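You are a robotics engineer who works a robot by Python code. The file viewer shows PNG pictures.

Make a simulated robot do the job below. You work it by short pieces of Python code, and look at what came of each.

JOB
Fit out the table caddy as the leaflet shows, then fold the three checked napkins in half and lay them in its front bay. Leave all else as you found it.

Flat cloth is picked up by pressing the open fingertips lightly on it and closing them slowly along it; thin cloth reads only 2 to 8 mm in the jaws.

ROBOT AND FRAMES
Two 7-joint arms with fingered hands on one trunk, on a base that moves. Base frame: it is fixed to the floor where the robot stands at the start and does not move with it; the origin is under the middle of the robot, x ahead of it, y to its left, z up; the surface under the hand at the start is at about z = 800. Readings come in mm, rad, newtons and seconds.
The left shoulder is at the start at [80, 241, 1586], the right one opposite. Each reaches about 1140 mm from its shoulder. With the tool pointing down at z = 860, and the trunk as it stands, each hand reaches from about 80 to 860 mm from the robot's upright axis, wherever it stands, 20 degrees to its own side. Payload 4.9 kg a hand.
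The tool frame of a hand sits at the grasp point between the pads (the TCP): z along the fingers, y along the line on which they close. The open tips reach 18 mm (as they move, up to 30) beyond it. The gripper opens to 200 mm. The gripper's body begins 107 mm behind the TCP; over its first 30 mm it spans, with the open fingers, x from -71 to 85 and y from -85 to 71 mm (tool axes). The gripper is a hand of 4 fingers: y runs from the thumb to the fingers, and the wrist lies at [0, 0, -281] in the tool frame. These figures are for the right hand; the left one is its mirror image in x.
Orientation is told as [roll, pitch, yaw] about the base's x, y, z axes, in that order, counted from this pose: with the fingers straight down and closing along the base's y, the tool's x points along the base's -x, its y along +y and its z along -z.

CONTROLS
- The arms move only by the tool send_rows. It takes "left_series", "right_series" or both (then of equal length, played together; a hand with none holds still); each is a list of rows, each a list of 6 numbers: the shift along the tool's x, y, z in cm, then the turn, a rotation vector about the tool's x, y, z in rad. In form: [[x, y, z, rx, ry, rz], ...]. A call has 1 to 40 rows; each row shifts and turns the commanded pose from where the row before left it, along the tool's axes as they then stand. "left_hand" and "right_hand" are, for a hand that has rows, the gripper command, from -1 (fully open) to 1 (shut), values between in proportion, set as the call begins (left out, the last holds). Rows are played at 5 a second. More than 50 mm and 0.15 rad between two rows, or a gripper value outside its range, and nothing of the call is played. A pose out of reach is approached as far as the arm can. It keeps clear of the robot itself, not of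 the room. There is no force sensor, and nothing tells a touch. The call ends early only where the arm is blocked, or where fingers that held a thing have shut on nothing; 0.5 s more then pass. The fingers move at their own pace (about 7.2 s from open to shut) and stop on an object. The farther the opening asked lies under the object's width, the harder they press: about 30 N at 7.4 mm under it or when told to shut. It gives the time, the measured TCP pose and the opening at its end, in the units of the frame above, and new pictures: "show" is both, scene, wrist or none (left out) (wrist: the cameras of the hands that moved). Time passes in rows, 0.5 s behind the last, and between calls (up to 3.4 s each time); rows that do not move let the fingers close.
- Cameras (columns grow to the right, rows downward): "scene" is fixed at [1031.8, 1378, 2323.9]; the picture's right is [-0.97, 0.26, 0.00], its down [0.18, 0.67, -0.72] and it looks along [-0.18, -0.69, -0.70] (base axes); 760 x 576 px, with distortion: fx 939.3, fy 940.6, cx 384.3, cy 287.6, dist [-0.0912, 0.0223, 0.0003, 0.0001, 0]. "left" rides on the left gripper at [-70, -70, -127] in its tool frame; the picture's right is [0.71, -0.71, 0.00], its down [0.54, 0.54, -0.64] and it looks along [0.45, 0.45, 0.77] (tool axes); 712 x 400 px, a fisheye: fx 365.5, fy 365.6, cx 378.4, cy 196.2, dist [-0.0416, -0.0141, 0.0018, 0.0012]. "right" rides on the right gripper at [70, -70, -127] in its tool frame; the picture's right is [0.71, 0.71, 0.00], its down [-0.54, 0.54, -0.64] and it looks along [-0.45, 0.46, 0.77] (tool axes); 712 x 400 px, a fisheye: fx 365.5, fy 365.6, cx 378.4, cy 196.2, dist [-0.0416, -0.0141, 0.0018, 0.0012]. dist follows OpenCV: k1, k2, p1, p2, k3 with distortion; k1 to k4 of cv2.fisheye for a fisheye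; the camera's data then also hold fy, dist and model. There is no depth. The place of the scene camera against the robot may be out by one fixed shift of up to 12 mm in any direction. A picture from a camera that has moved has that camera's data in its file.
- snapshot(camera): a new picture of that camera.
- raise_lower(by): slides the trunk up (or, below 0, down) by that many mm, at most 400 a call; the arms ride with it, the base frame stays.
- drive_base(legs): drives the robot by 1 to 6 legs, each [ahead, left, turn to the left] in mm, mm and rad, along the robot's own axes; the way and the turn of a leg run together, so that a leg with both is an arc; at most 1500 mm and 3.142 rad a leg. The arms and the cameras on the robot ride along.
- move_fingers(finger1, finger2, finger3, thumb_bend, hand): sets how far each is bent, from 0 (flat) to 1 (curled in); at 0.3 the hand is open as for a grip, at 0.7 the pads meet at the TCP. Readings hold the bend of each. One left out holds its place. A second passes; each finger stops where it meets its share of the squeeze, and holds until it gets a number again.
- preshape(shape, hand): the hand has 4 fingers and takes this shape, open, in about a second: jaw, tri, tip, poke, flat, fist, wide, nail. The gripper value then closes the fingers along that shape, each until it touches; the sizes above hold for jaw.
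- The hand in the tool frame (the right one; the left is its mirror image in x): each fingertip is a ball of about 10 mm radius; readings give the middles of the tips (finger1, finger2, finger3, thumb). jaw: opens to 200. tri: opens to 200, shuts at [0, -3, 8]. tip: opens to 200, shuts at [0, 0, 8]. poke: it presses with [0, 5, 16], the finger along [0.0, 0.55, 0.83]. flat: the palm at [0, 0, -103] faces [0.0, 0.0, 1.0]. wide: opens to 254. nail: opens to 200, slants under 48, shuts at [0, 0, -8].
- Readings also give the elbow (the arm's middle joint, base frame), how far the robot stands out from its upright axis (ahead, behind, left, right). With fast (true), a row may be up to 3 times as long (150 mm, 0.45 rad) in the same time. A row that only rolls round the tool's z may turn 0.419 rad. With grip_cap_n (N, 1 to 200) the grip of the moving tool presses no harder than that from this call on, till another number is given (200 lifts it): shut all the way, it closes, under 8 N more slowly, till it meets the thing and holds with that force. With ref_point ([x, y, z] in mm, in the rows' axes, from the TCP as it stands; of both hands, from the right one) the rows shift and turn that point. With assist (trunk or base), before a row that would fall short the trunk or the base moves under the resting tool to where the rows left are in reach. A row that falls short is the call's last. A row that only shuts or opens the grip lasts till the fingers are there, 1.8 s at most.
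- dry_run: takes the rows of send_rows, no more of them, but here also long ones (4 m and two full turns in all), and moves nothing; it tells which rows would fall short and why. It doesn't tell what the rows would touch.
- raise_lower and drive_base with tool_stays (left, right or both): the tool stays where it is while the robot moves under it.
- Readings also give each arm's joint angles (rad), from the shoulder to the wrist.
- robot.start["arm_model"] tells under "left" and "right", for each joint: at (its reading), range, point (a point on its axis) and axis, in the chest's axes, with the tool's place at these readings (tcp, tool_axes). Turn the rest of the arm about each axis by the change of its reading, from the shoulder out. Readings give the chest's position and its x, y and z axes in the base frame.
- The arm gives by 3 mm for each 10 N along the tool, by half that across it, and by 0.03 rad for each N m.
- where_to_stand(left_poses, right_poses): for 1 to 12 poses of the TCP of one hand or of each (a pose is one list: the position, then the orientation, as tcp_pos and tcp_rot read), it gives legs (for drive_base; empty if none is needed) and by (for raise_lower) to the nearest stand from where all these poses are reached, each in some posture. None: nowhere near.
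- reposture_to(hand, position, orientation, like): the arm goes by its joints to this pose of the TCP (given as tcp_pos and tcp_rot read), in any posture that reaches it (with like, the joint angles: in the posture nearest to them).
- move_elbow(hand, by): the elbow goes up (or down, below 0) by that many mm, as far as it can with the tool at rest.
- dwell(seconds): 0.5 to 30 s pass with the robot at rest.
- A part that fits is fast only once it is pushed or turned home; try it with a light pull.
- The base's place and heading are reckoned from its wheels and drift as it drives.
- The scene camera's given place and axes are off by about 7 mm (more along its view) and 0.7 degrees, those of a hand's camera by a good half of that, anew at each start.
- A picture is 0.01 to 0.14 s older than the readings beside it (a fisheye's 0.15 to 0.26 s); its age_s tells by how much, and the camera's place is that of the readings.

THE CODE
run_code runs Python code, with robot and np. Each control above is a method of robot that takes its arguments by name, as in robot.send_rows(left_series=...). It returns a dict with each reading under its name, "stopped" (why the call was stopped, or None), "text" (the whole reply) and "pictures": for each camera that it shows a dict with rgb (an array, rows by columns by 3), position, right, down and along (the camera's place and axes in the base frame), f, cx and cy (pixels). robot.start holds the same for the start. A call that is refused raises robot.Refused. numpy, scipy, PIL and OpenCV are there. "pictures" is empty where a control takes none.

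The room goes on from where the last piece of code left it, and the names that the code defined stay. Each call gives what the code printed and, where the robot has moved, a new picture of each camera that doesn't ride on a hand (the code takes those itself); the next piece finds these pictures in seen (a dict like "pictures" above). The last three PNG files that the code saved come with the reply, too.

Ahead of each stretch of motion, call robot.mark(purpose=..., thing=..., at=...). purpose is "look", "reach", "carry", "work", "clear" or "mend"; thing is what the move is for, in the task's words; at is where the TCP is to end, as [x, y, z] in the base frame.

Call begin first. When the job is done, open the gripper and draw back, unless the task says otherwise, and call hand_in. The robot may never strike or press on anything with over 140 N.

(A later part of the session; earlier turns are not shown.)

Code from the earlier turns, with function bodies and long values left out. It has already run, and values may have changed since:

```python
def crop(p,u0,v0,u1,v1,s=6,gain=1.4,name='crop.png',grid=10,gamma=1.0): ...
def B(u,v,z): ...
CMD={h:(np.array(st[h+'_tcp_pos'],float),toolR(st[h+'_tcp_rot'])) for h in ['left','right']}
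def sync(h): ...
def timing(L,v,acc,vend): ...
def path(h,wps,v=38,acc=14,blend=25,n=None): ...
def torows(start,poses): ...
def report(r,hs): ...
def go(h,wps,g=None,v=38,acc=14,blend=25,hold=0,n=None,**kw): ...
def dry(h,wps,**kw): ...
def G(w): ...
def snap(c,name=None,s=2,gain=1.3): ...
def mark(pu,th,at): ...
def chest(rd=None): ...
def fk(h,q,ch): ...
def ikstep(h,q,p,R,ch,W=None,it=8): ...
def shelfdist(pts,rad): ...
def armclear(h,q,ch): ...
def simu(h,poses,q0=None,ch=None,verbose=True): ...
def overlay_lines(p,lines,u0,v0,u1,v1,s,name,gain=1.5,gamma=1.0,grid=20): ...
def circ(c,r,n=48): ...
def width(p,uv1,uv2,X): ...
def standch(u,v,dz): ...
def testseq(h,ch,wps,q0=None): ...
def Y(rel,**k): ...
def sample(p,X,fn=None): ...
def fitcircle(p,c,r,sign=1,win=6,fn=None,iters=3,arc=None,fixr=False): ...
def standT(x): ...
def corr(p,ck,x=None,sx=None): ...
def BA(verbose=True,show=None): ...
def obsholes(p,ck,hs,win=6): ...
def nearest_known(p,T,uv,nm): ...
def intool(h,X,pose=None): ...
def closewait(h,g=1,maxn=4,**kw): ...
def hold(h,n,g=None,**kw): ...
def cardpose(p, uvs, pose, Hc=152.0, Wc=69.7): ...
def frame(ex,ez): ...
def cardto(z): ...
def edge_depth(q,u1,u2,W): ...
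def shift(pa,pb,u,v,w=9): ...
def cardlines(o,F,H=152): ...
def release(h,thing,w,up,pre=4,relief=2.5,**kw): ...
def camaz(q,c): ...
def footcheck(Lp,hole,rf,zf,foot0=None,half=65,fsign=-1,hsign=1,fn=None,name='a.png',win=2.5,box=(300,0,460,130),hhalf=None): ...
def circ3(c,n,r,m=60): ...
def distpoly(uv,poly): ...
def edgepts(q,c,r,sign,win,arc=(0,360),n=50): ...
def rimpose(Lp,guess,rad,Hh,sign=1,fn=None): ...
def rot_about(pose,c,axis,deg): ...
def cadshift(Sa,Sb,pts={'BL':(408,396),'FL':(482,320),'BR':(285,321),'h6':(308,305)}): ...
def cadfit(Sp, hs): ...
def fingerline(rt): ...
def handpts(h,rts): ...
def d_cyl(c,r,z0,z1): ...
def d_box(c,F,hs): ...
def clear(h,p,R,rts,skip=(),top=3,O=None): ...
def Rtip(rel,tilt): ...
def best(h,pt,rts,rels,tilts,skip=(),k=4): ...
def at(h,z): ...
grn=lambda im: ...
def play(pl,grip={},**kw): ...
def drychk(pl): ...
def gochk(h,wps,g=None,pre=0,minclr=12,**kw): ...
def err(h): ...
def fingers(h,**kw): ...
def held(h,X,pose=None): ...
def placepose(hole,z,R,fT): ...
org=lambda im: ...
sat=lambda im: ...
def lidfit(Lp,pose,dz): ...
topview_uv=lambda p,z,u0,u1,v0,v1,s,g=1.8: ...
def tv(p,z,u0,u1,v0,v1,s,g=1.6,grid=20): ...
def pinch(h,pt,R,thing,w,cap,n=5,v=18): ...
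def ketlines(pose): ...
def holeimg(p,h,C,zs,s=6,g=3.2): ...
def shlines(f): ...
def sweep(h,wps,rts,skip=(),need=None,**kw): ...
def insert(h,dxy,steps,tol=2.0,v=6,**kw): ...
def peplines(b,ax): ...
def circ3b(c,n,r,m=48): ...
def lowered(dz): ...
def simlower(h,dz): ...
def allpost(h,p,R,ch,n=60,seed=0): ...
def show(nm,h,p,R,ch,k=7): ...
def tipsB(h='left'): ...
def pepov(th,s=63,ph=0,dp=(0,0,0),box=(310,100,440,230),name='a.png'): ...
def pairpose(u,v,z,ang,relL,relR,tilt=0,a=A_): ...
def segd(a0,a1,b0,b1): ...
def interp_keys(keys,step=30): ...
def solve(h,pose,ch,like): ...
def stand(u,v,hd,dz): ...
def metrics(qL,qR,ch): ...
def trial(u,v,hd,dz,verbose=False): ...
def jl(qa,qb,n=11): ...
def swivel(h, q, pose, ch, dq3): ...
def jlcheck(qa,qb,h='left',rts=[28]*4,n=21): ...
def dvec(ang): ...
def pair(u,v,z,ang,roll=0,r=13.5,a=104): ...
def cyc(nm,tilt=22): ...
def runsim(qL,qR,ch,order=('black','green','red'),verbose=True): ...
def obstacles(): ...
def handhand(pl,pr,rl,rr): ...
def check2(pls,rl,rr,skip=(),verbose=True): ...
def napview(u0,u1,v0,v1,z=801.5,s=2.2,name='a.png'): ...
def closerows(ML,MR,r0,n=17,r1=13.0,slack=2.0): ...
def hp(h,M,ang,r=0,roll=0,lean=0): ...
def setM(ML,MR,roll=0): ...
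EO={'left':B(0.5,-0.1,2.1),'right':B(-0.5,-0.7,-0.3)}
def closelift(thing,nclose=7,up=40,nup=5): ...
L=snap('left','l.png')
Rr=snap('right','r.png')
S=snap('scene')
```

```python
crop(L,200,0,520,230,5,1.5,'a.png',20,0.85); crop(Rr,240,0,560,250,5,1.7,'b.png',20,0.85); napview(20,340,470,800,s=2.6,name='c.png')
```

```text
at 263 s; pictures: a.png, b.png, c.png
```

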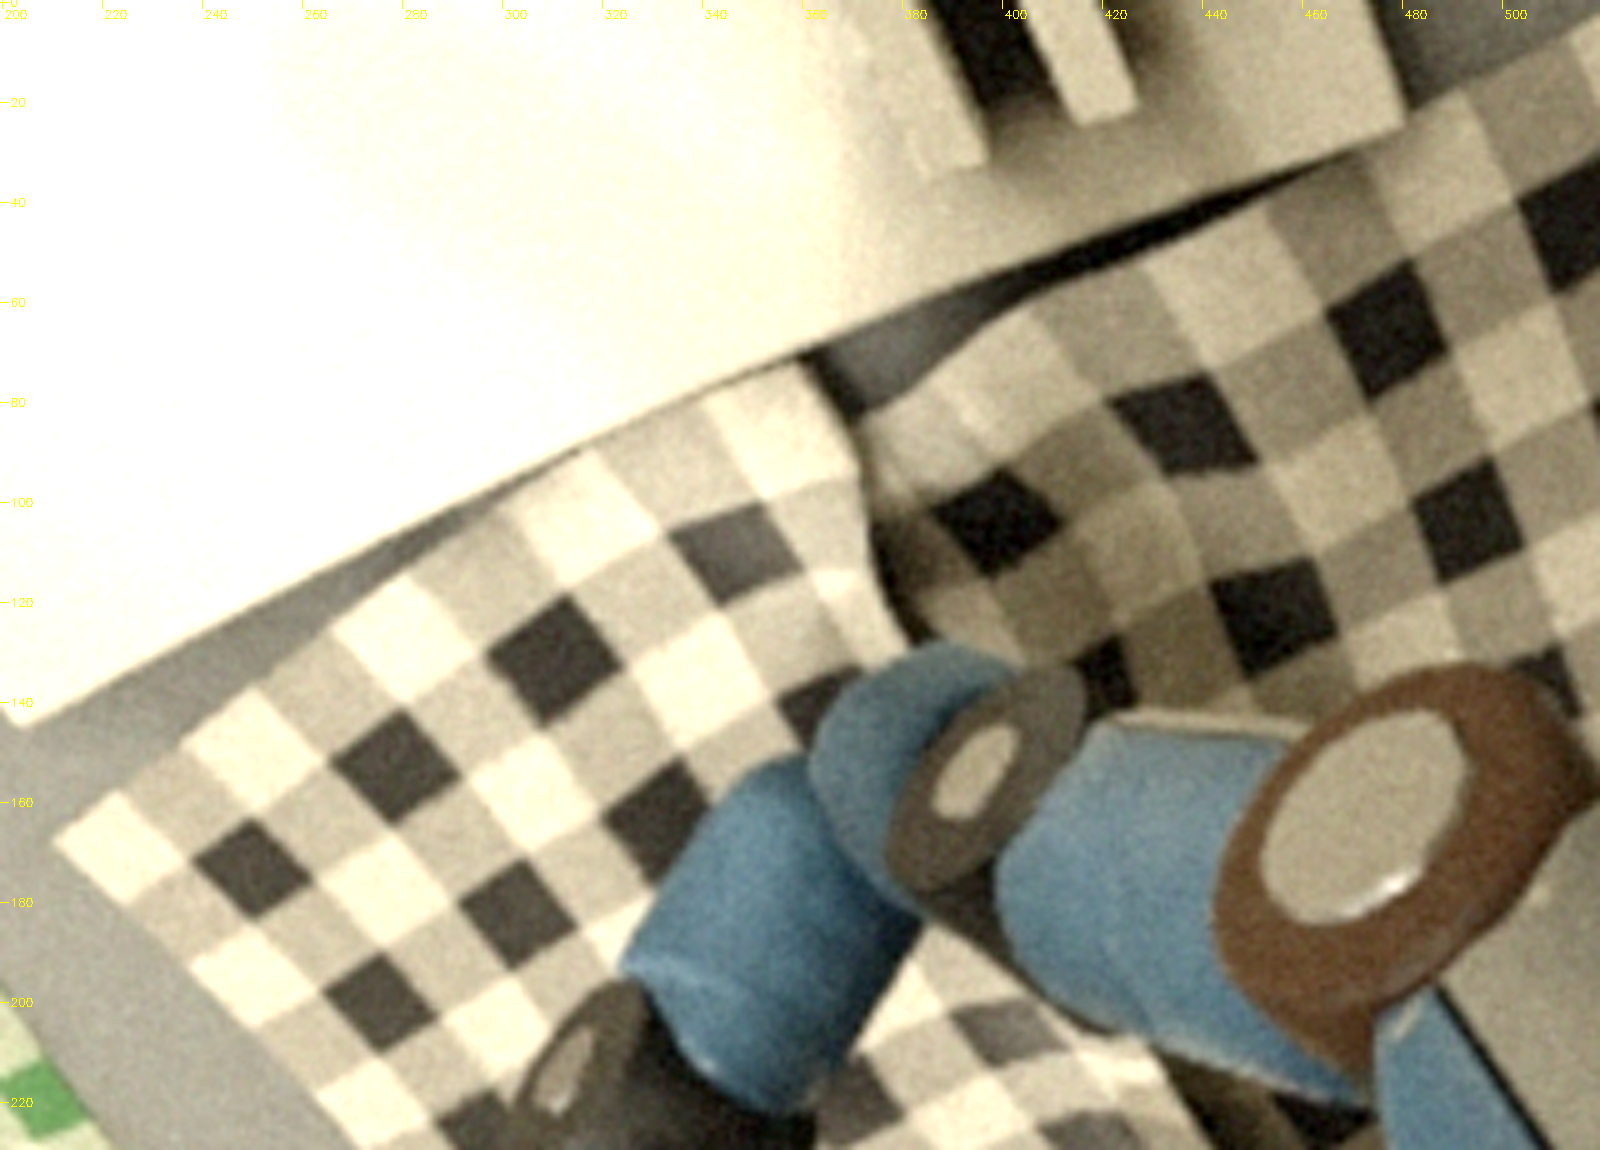

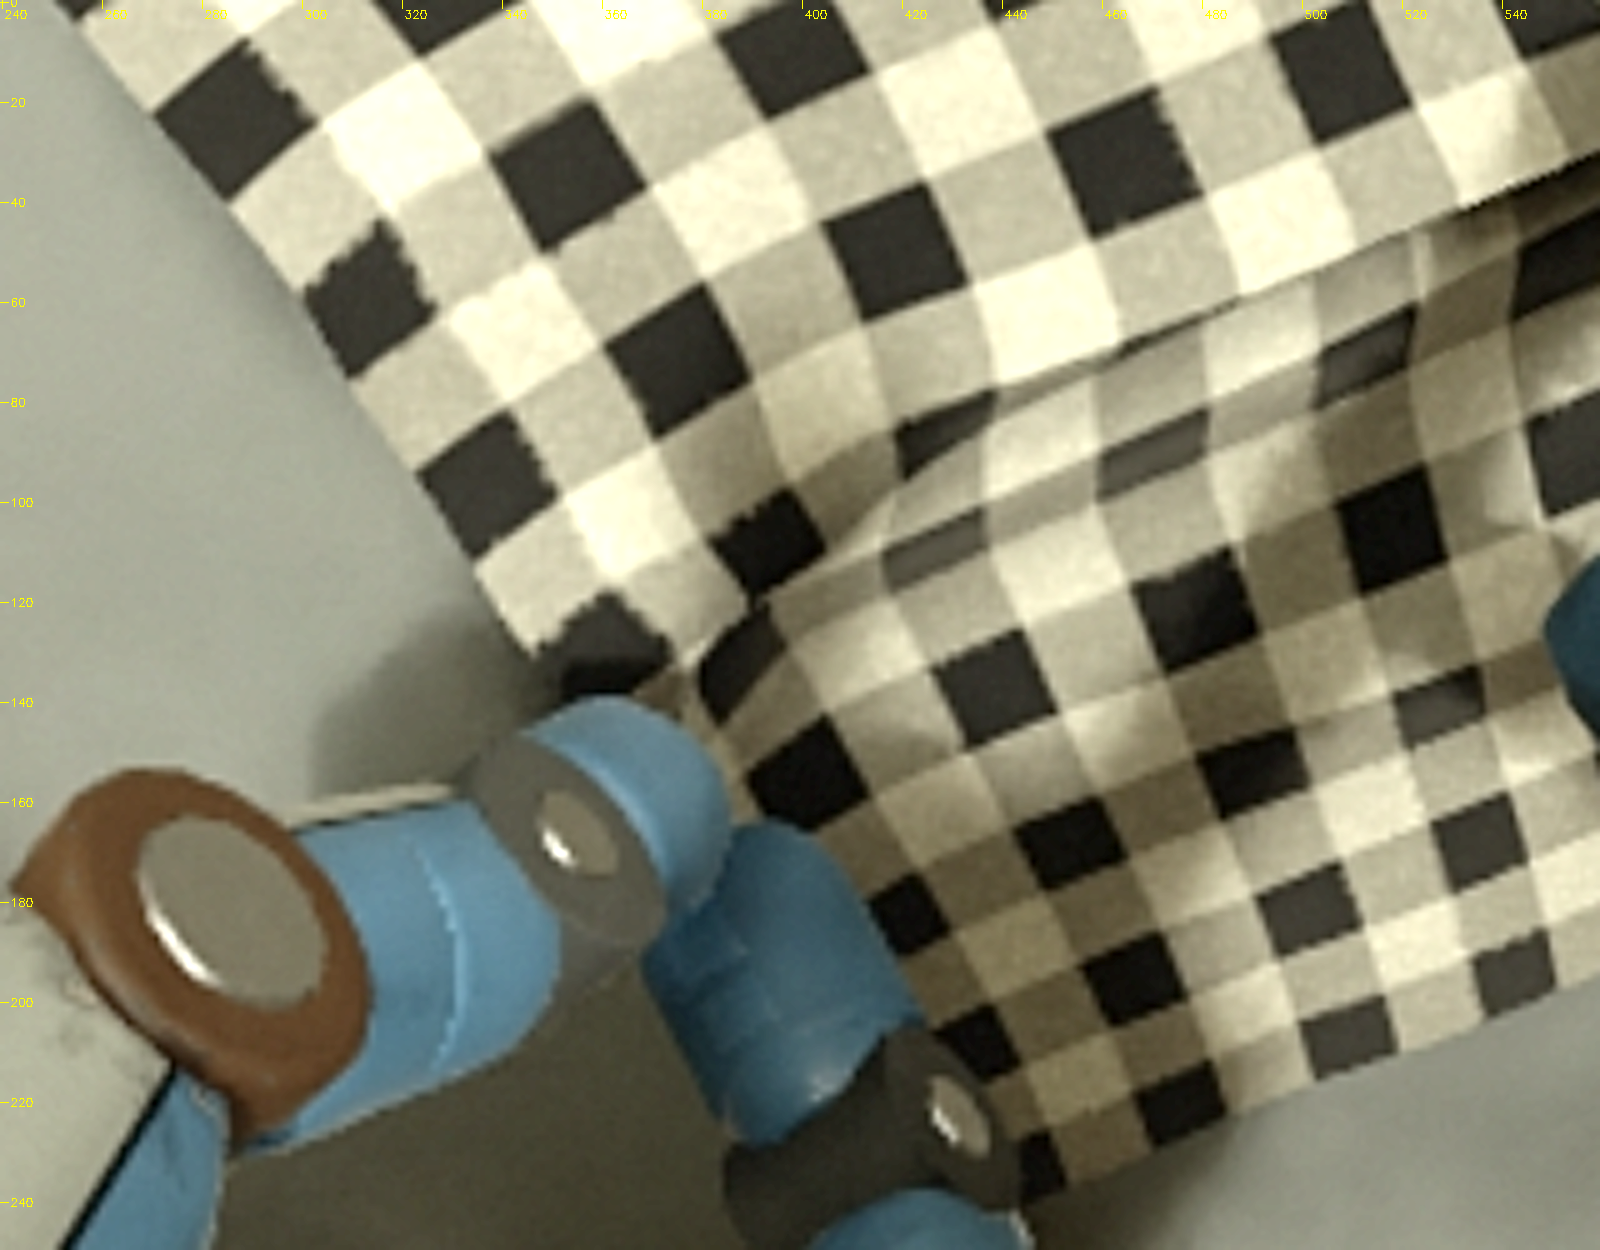

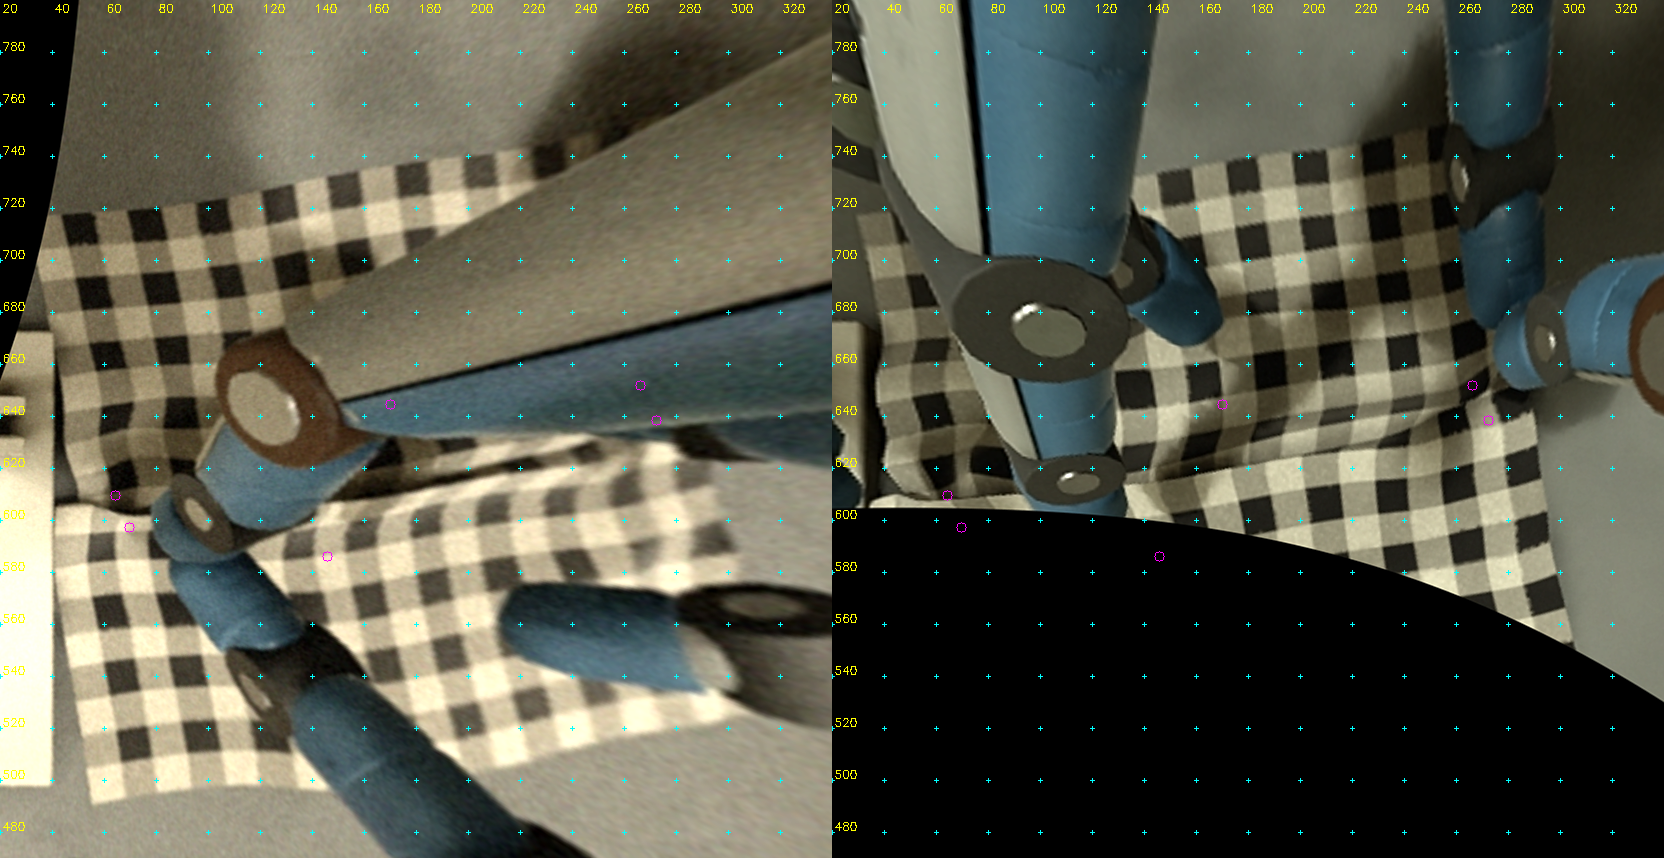

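```python
RELL,RELR=102,-75
ML=B(75,594.5,810.2); MR=B(263,626,809.9)
pl,pr=setM(ML,MR); pl=(pl[0]-EO['left'],pl[1]); pr=(pr[0]-EO['right'],pr[1])
P2={h:path(h,[(p+[0,0,40],R)],n=4)+[(p+[0,0,z],R) for z in (30,18,8,3,0)] for h,(p,R) in (('left',pl),('right',pr))}
check2(P2,[None,28,None,28],[None,28,None,28],skip=('table',))
mark('mend','black napkin',pl[0])
r=play(P2,{'left':G(36),'right':G(35)}); print(r['left_fingertips'],r['right_fingertips'])
```

```text
rows 9 {'left': ((10.8, 'mat', 'f1'), 8), 'right': ((87.4, 'mat', 'f1'), 8)} hands ((18.8, 'f3', 'f1'), 0) 
 shelf 118 87 ikerr 0.0 arms/trunk [ 79.  91. 288.] 
 end [-0.49  0.67 -0.46  0.98  0.27 -1.6  -1.9 ] [ 1.14  1.01 -1.77  1.48  1.01 -1.36  0.05]
left t 265.3 uvz [ 75.  594.  819.6] rpy [-0.1 -0.3 56.9] err [ 0.5 -0.6  3.5] 0.22 w 36.8 bend [0.0, 0.63, 0.0, 0.63] elbow [-236.  314. 1124.] q [-0.49  0.66 -0.46  1.02  0.27 -1.62 -1.89]
right t 265.3 uvz [263.  625.6 818.8] rpy [  -0.2   -0.1 -119.9] err [-0.5 -1.1  0.6] 0.38 w 35.6 bend [0.0, 0.63, 0.0, 0.63] elbow [ 413.  253. 1212.] q [ 1.14  1.01 -1.78  1.5   1.01 -1.36  0.05]
[[-143.7, 0.2, -12.5], [0.0, 27.8, 7.9], [145.4, 0.5, -13.0], [0.2, -28.2, 8.2]] [[143.5, 0.1, -10.9], [-0.2, 27.0, 7.8], [-143.5, -0.2, -11.1], [0.2, -27.4, 7.8]]
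at 265 s; pictures: scene
```

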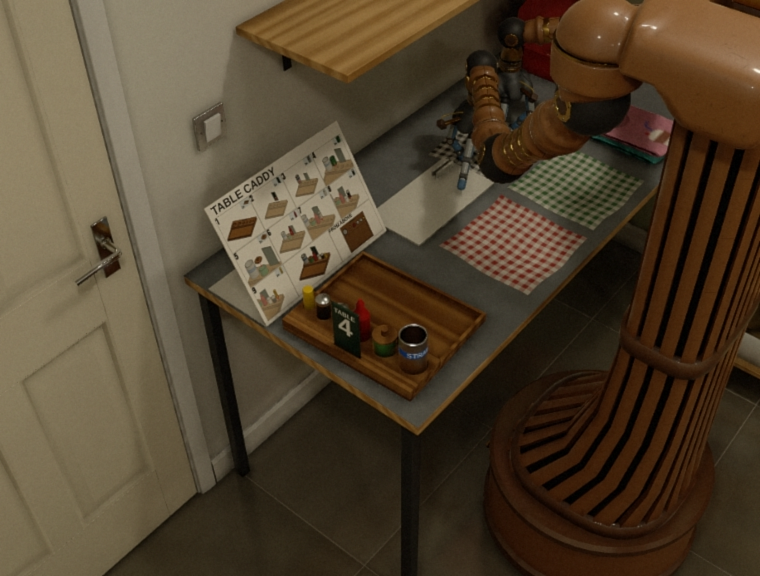

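```python
L=snap('left','l.png'); Rr=snap('right','r.png'); napview(20,340,470,800,s=2.6)
```

```text
at 265 s; pictures: l.png, r.png, a.png
```

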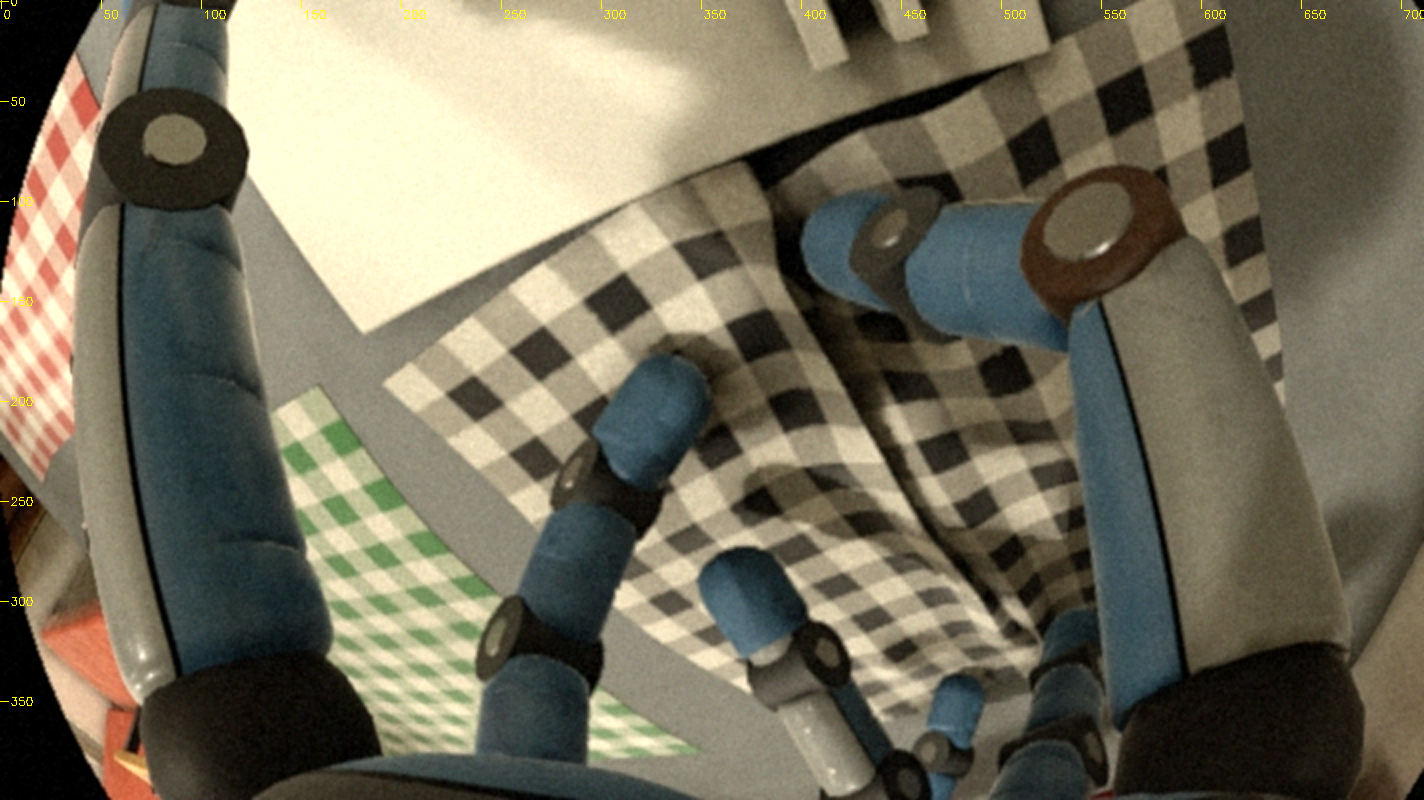

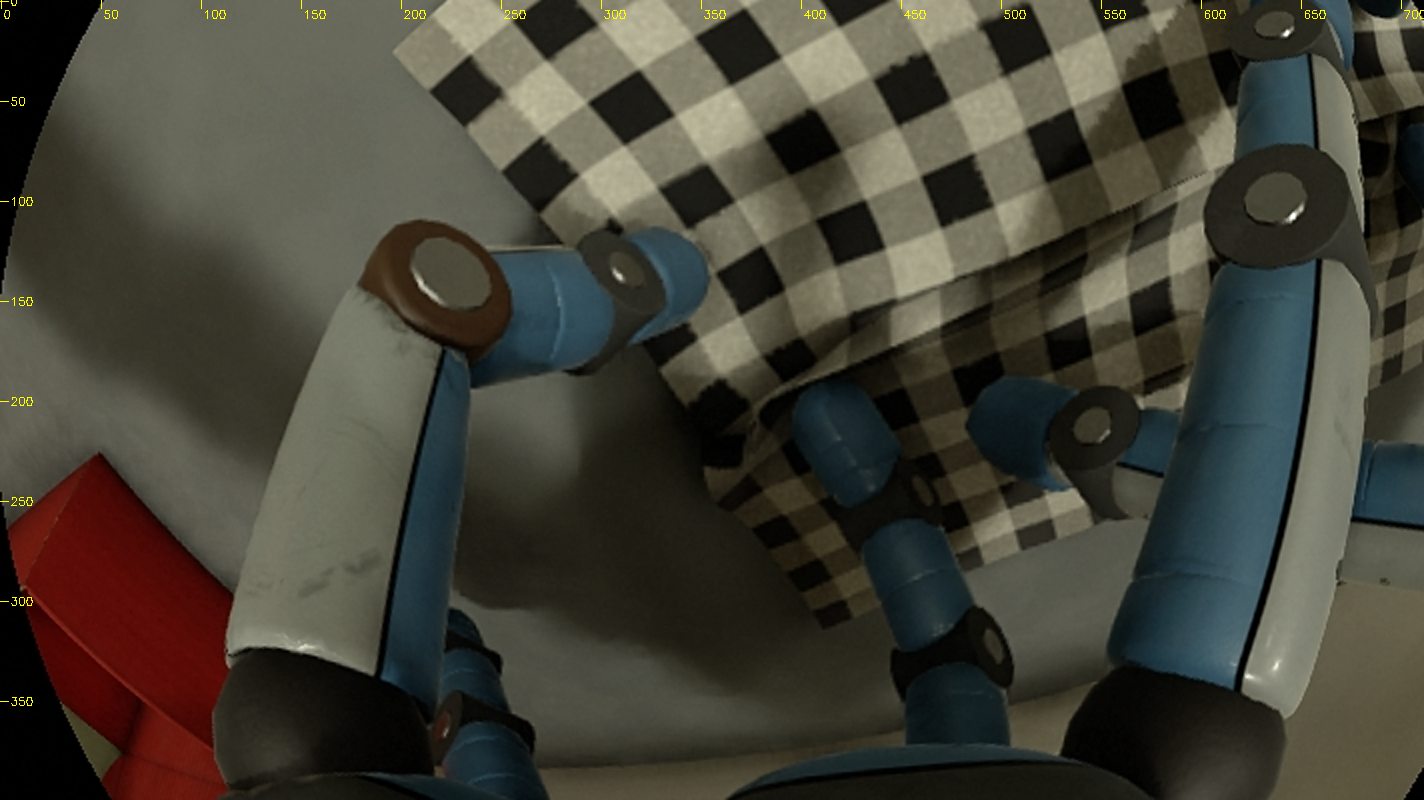

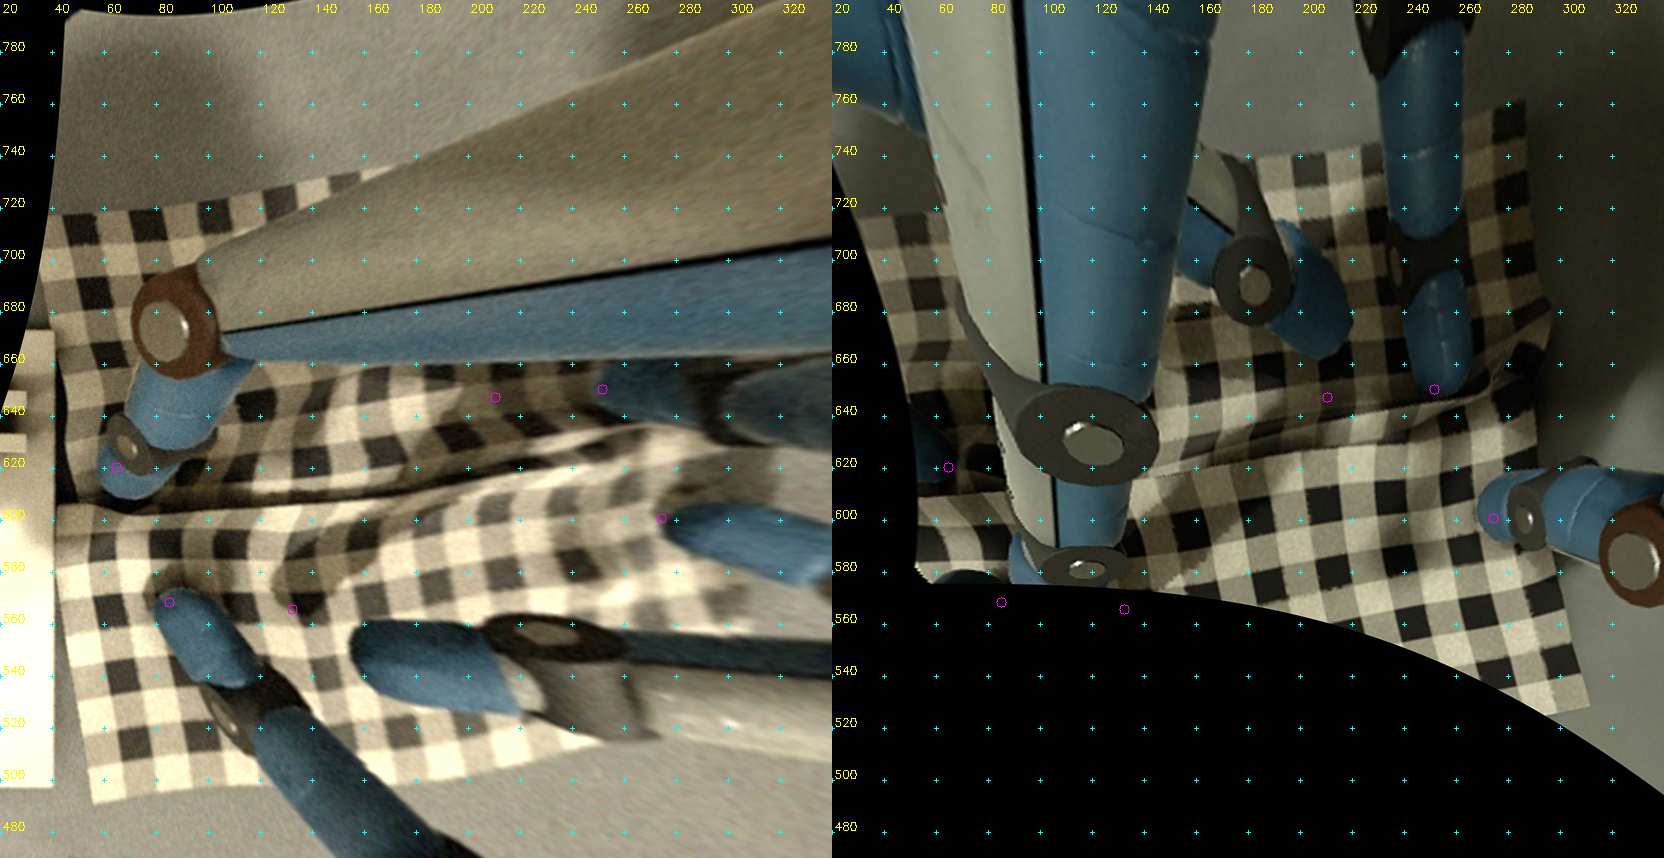

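```python
P2={h:[(CMD[h][0]-[0,0,0.05*i],CMD[h][1]) for i in range(1,9)] for h in ('left','right')}
mark('work','black napkin',P2['left'][-1][0])
r=play(P2,{'left':1,'right':1},grip_cap_n=28); print(r['left_fingertips'],r['right_fingertips'])
L=snap('left','l.png'); Rr=snap('right','r.png')
```

```text
left t 269.2 uvz [ 75.7 594.4 824.2] rpy [ 0.  -0.2 56.8] err [ 1.1 -0.2  8.5] 0.28 w 0.0 bend [0.26, 0.67, 0.26, 0.7] elbow [-235.  316. 1126.] q [-0.49  0.66 -0.46  1.01  0.28 -1.62 -1.9 ]
right t 269.2 uvz [262.8 626.4 822.6] rpy [   0.1    0.  -120.4] err [-0.7 -0.3  4.8] 0.21 w 0.0 bend [0.25, 0.68, 0.26, 0.7] elbow [ 414.  252. 1212.] q [ 1.15  1.01 -1.77  1.5   1.01 -1.36  0.06]
[[-116.3, -0.3, 7.2], [-1.6, 10.2, 13.3], [115.8, 0.4, 6.2], [0.4, -8.6, 12.1]] [[117.0, -0.1, 6.5], [-0.1, 9.3, 12.2], [-114.6, 0.5, 5.7], [0.3, -8.0, 12.0]]
at 269 s; pictures: scene, l.png, r.png
```

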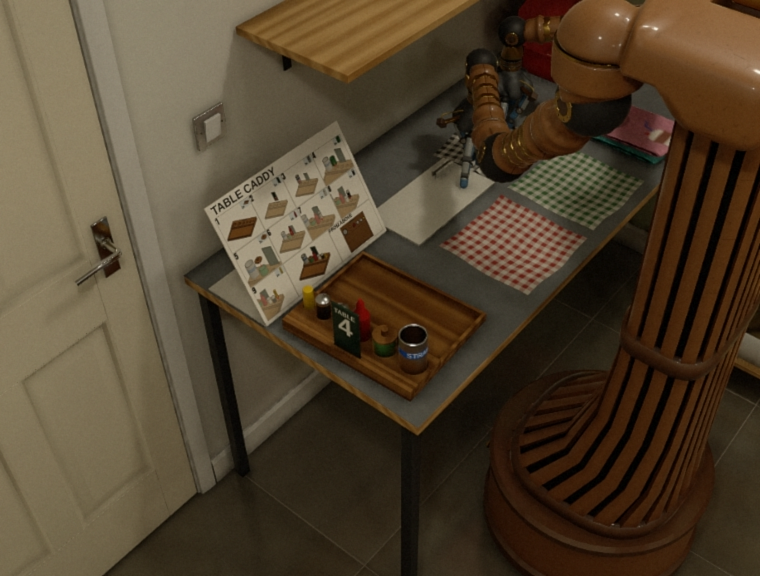

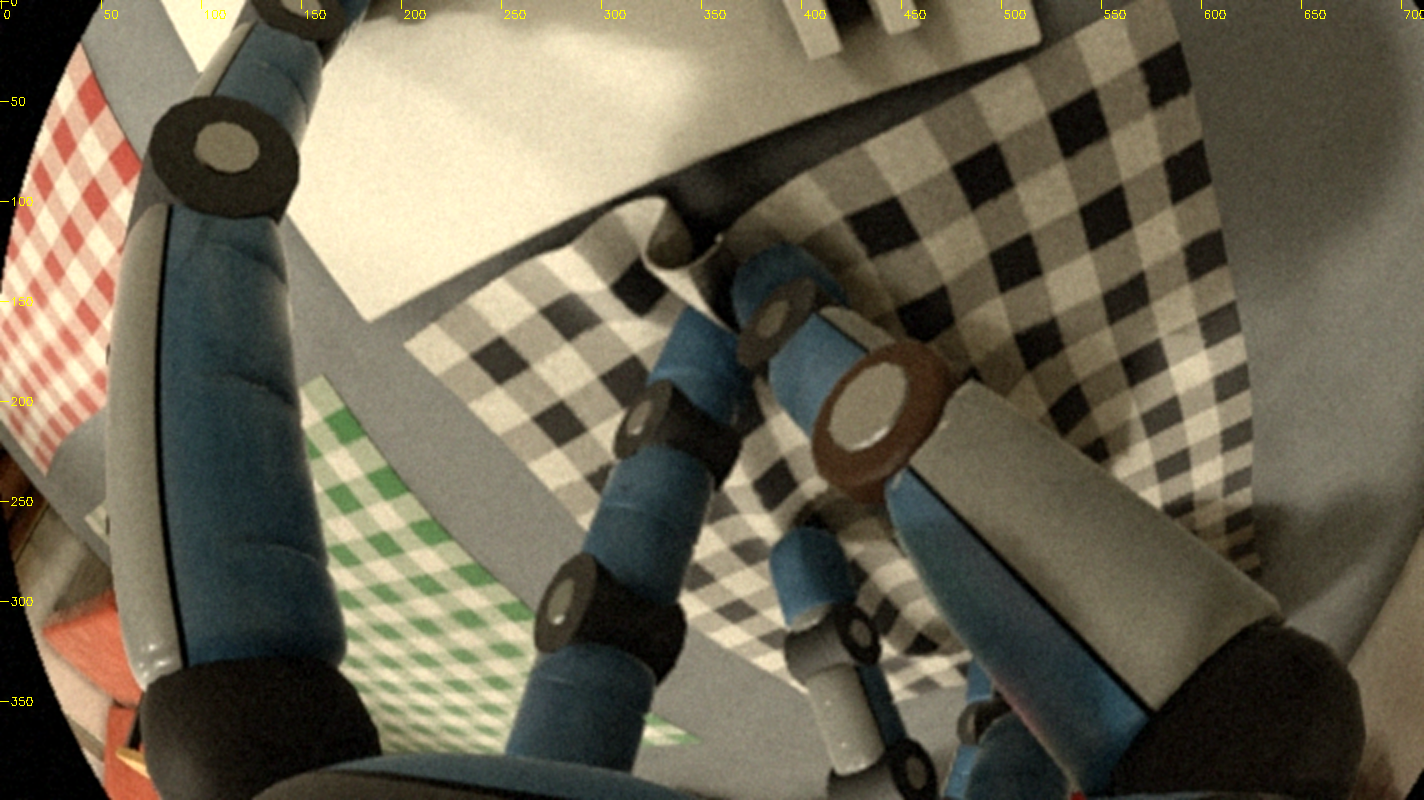

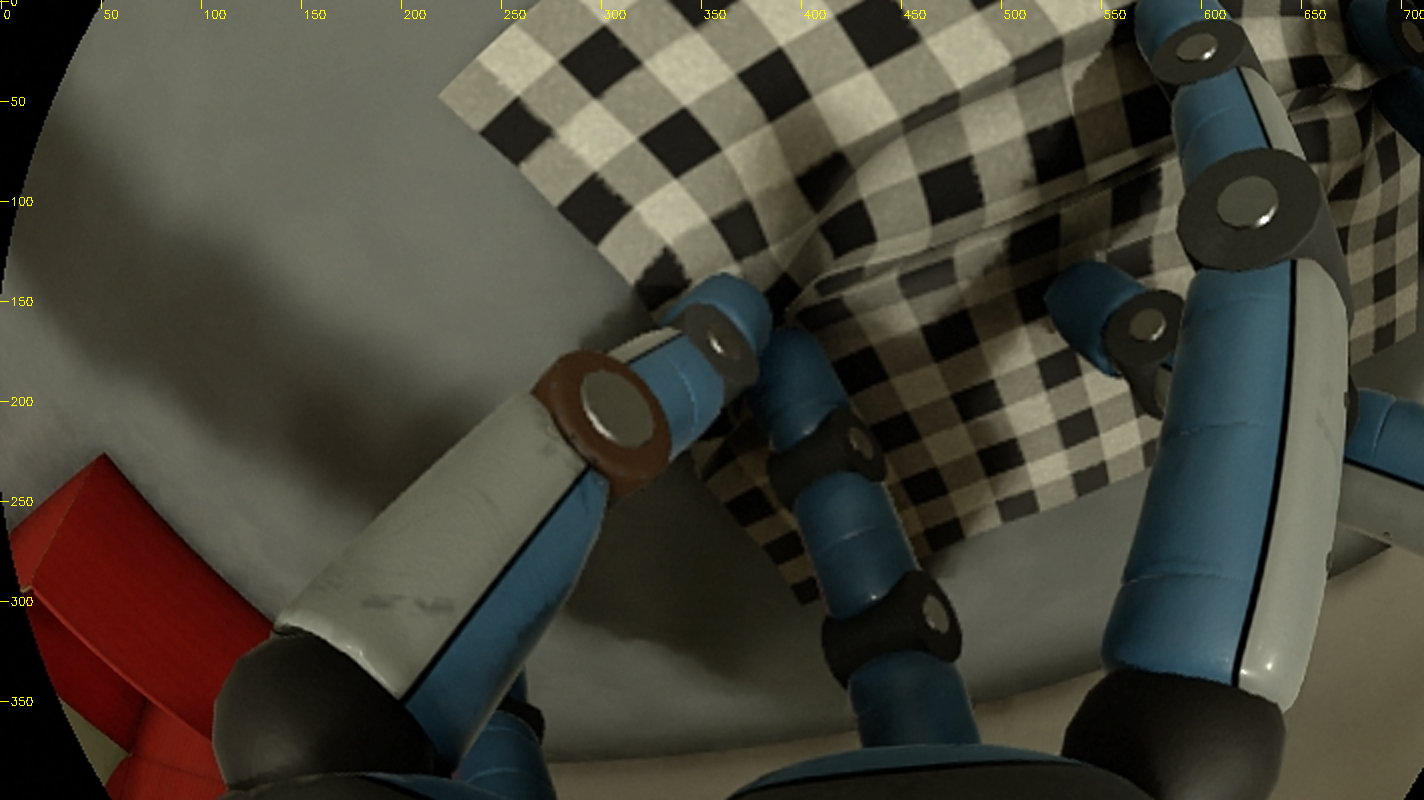

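```python
P2={h:[(CMD[h][0]+[0,0,z],CMD[h][1]) for z in (3,7,12,19,28,37,44)] for h in ('left','right')}
mark('work','black napkin',P2['left'][-1][0])
r=play(P2); print(r['left_fingertips'],r['right_fingertips'])
```

```text
left t 271.1 uvz [ 74.7 594.2 862.5] rpy [-0.3 -0.3 56.9] err [ 0.1 -0.4  2.8] 0.29 w 0.0 bend [0.26, 0.67, 0.26, 0.7] elbow [-239.  318. 1125.] q [-0.47  0.66 -0.46  1.12  0.27 -1.72 -1.88]
right t 271.1 uvz [262.7 626.2 862.3] rpy [  -0.1    0.1 -120.4] err [-0.8 -0.5  0.5] 0.24 w 0.0 bend [0.0, 0.7, 0.0, 0.7] elbow [ 426.  250. 1226.] q [ 1.17  1.05 -1.74  1.58  1.03 -1.43  0.08]
[[-116.3, -0.3, 7.2], [-1.6, 10.2, 13.3], [115.8, 0.4, 6.2], [0.4, -8.6, 12.1]] [[138.1, -0.5, -5.2], [0.1, 7.7, 8.3], [-138.4, -0.2, -6.7], [-0.3, -8.2, 7.4]]
at 271 s; pictures: scene
```

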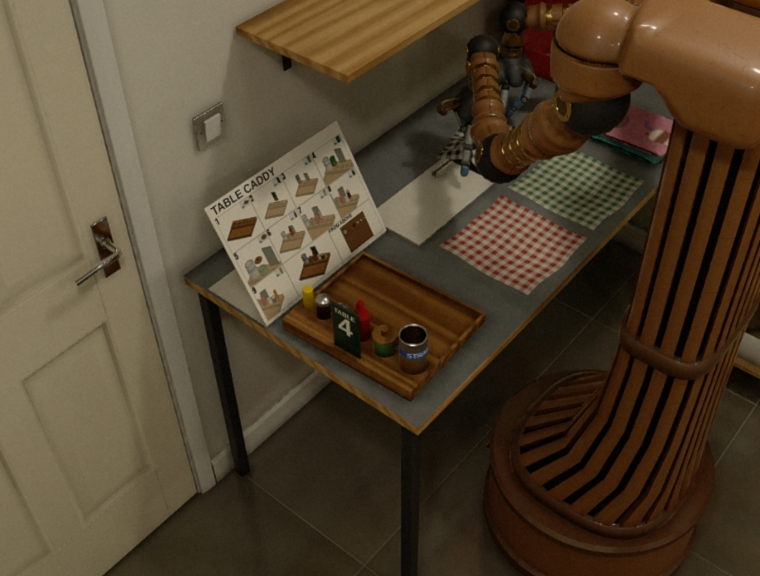

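```python
L=snap('left','l.png'); Rr=snap('right','r.png'); napview(20,340,470,800,s=2.6)
```

```text
at 271 s; pictures: l.png, r.png, a.png
```

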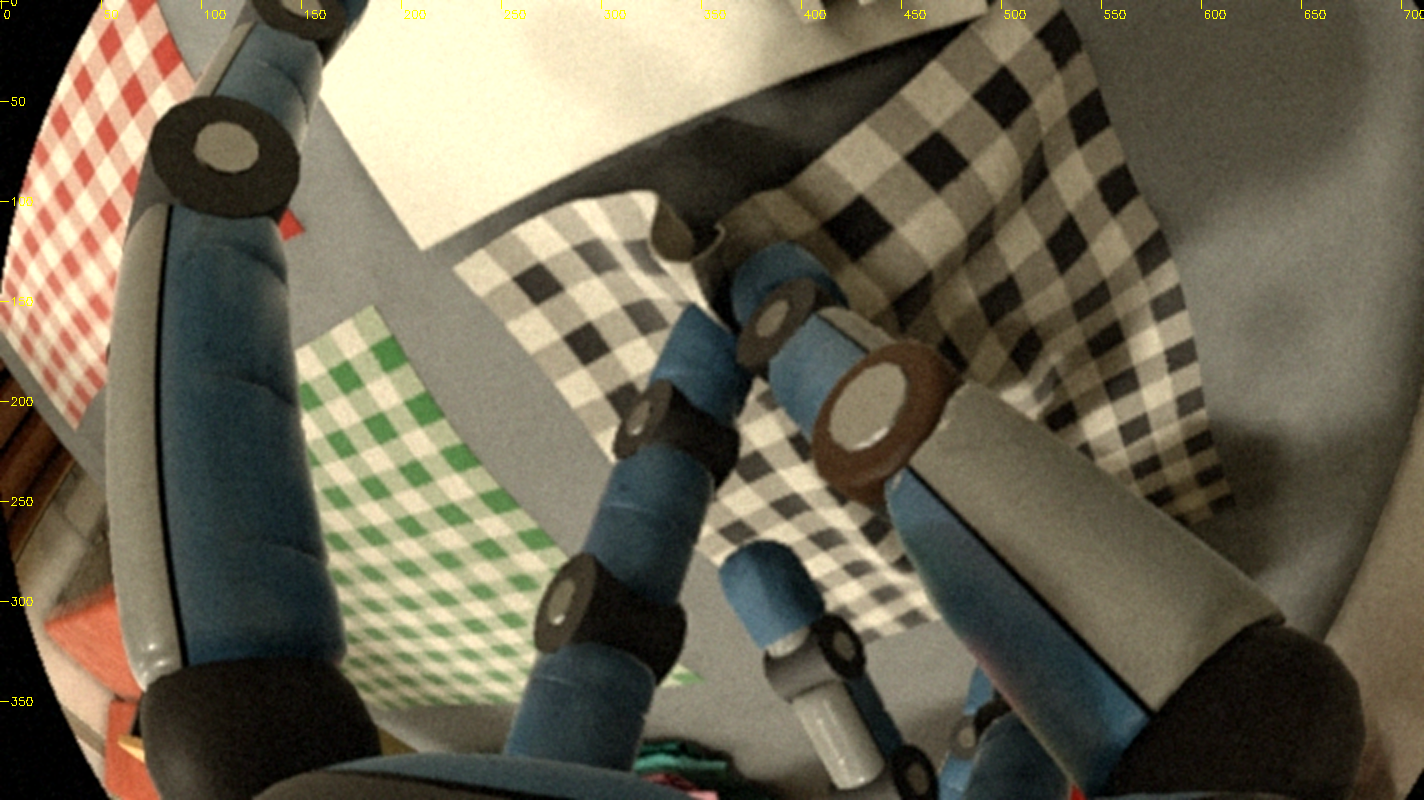

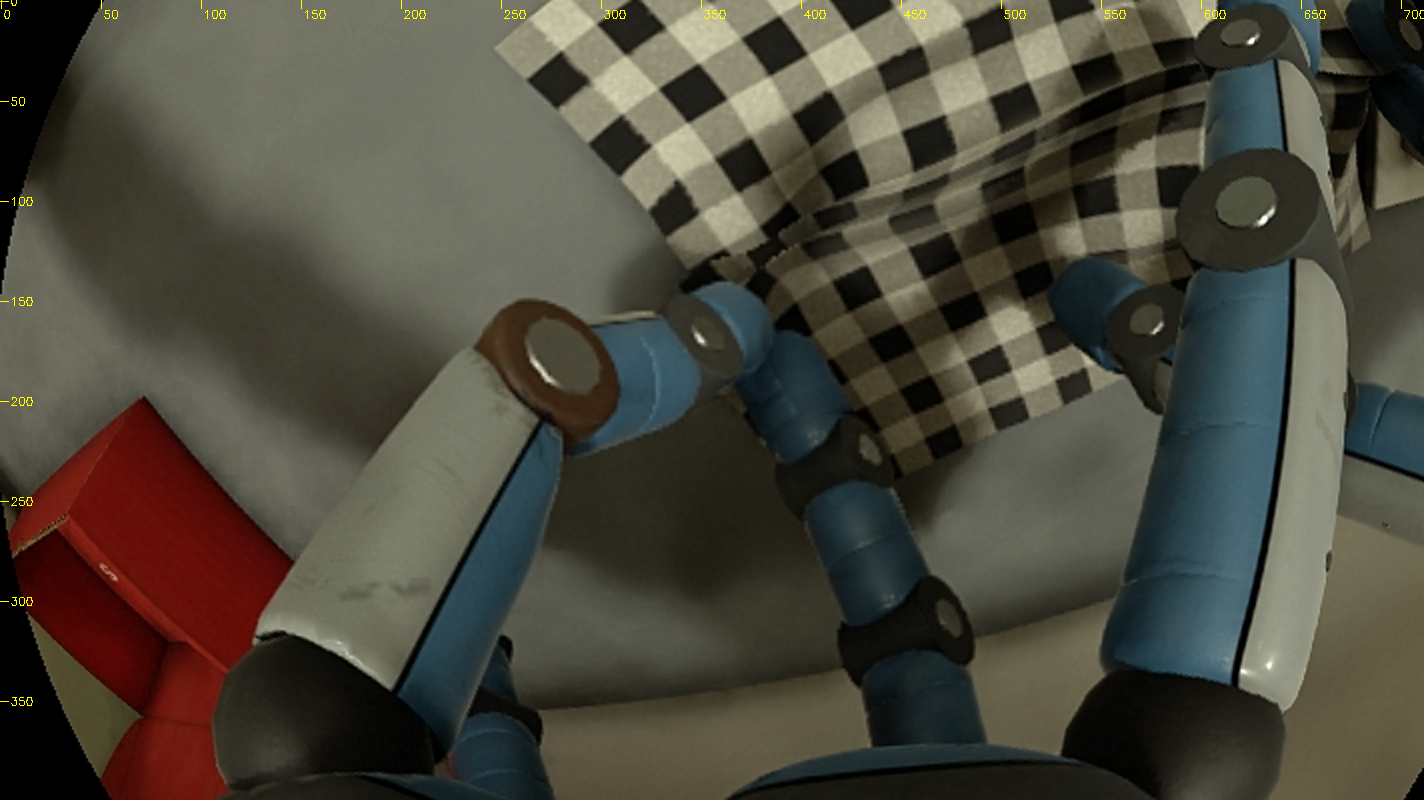

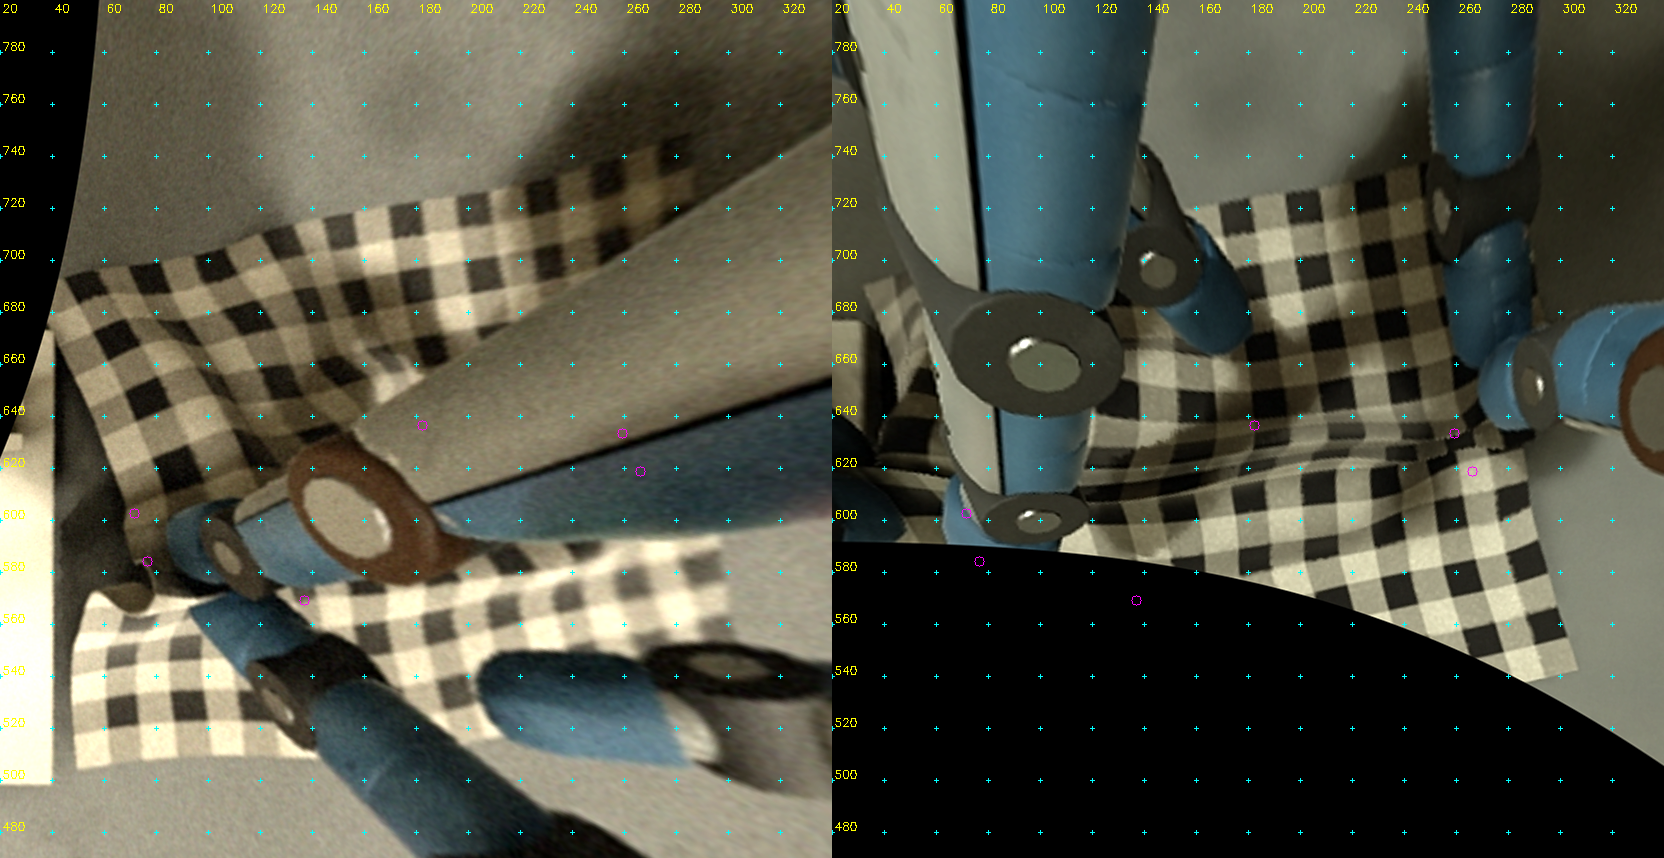

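```python
crop(Rr,320,40,560,190,7,1.9,'a.png',20,0.85); crop(L,290,70,420,190,10,1.9,'b.png',20,0.8);
```

```text
at 271 s; pictures: a.png, b.png
```

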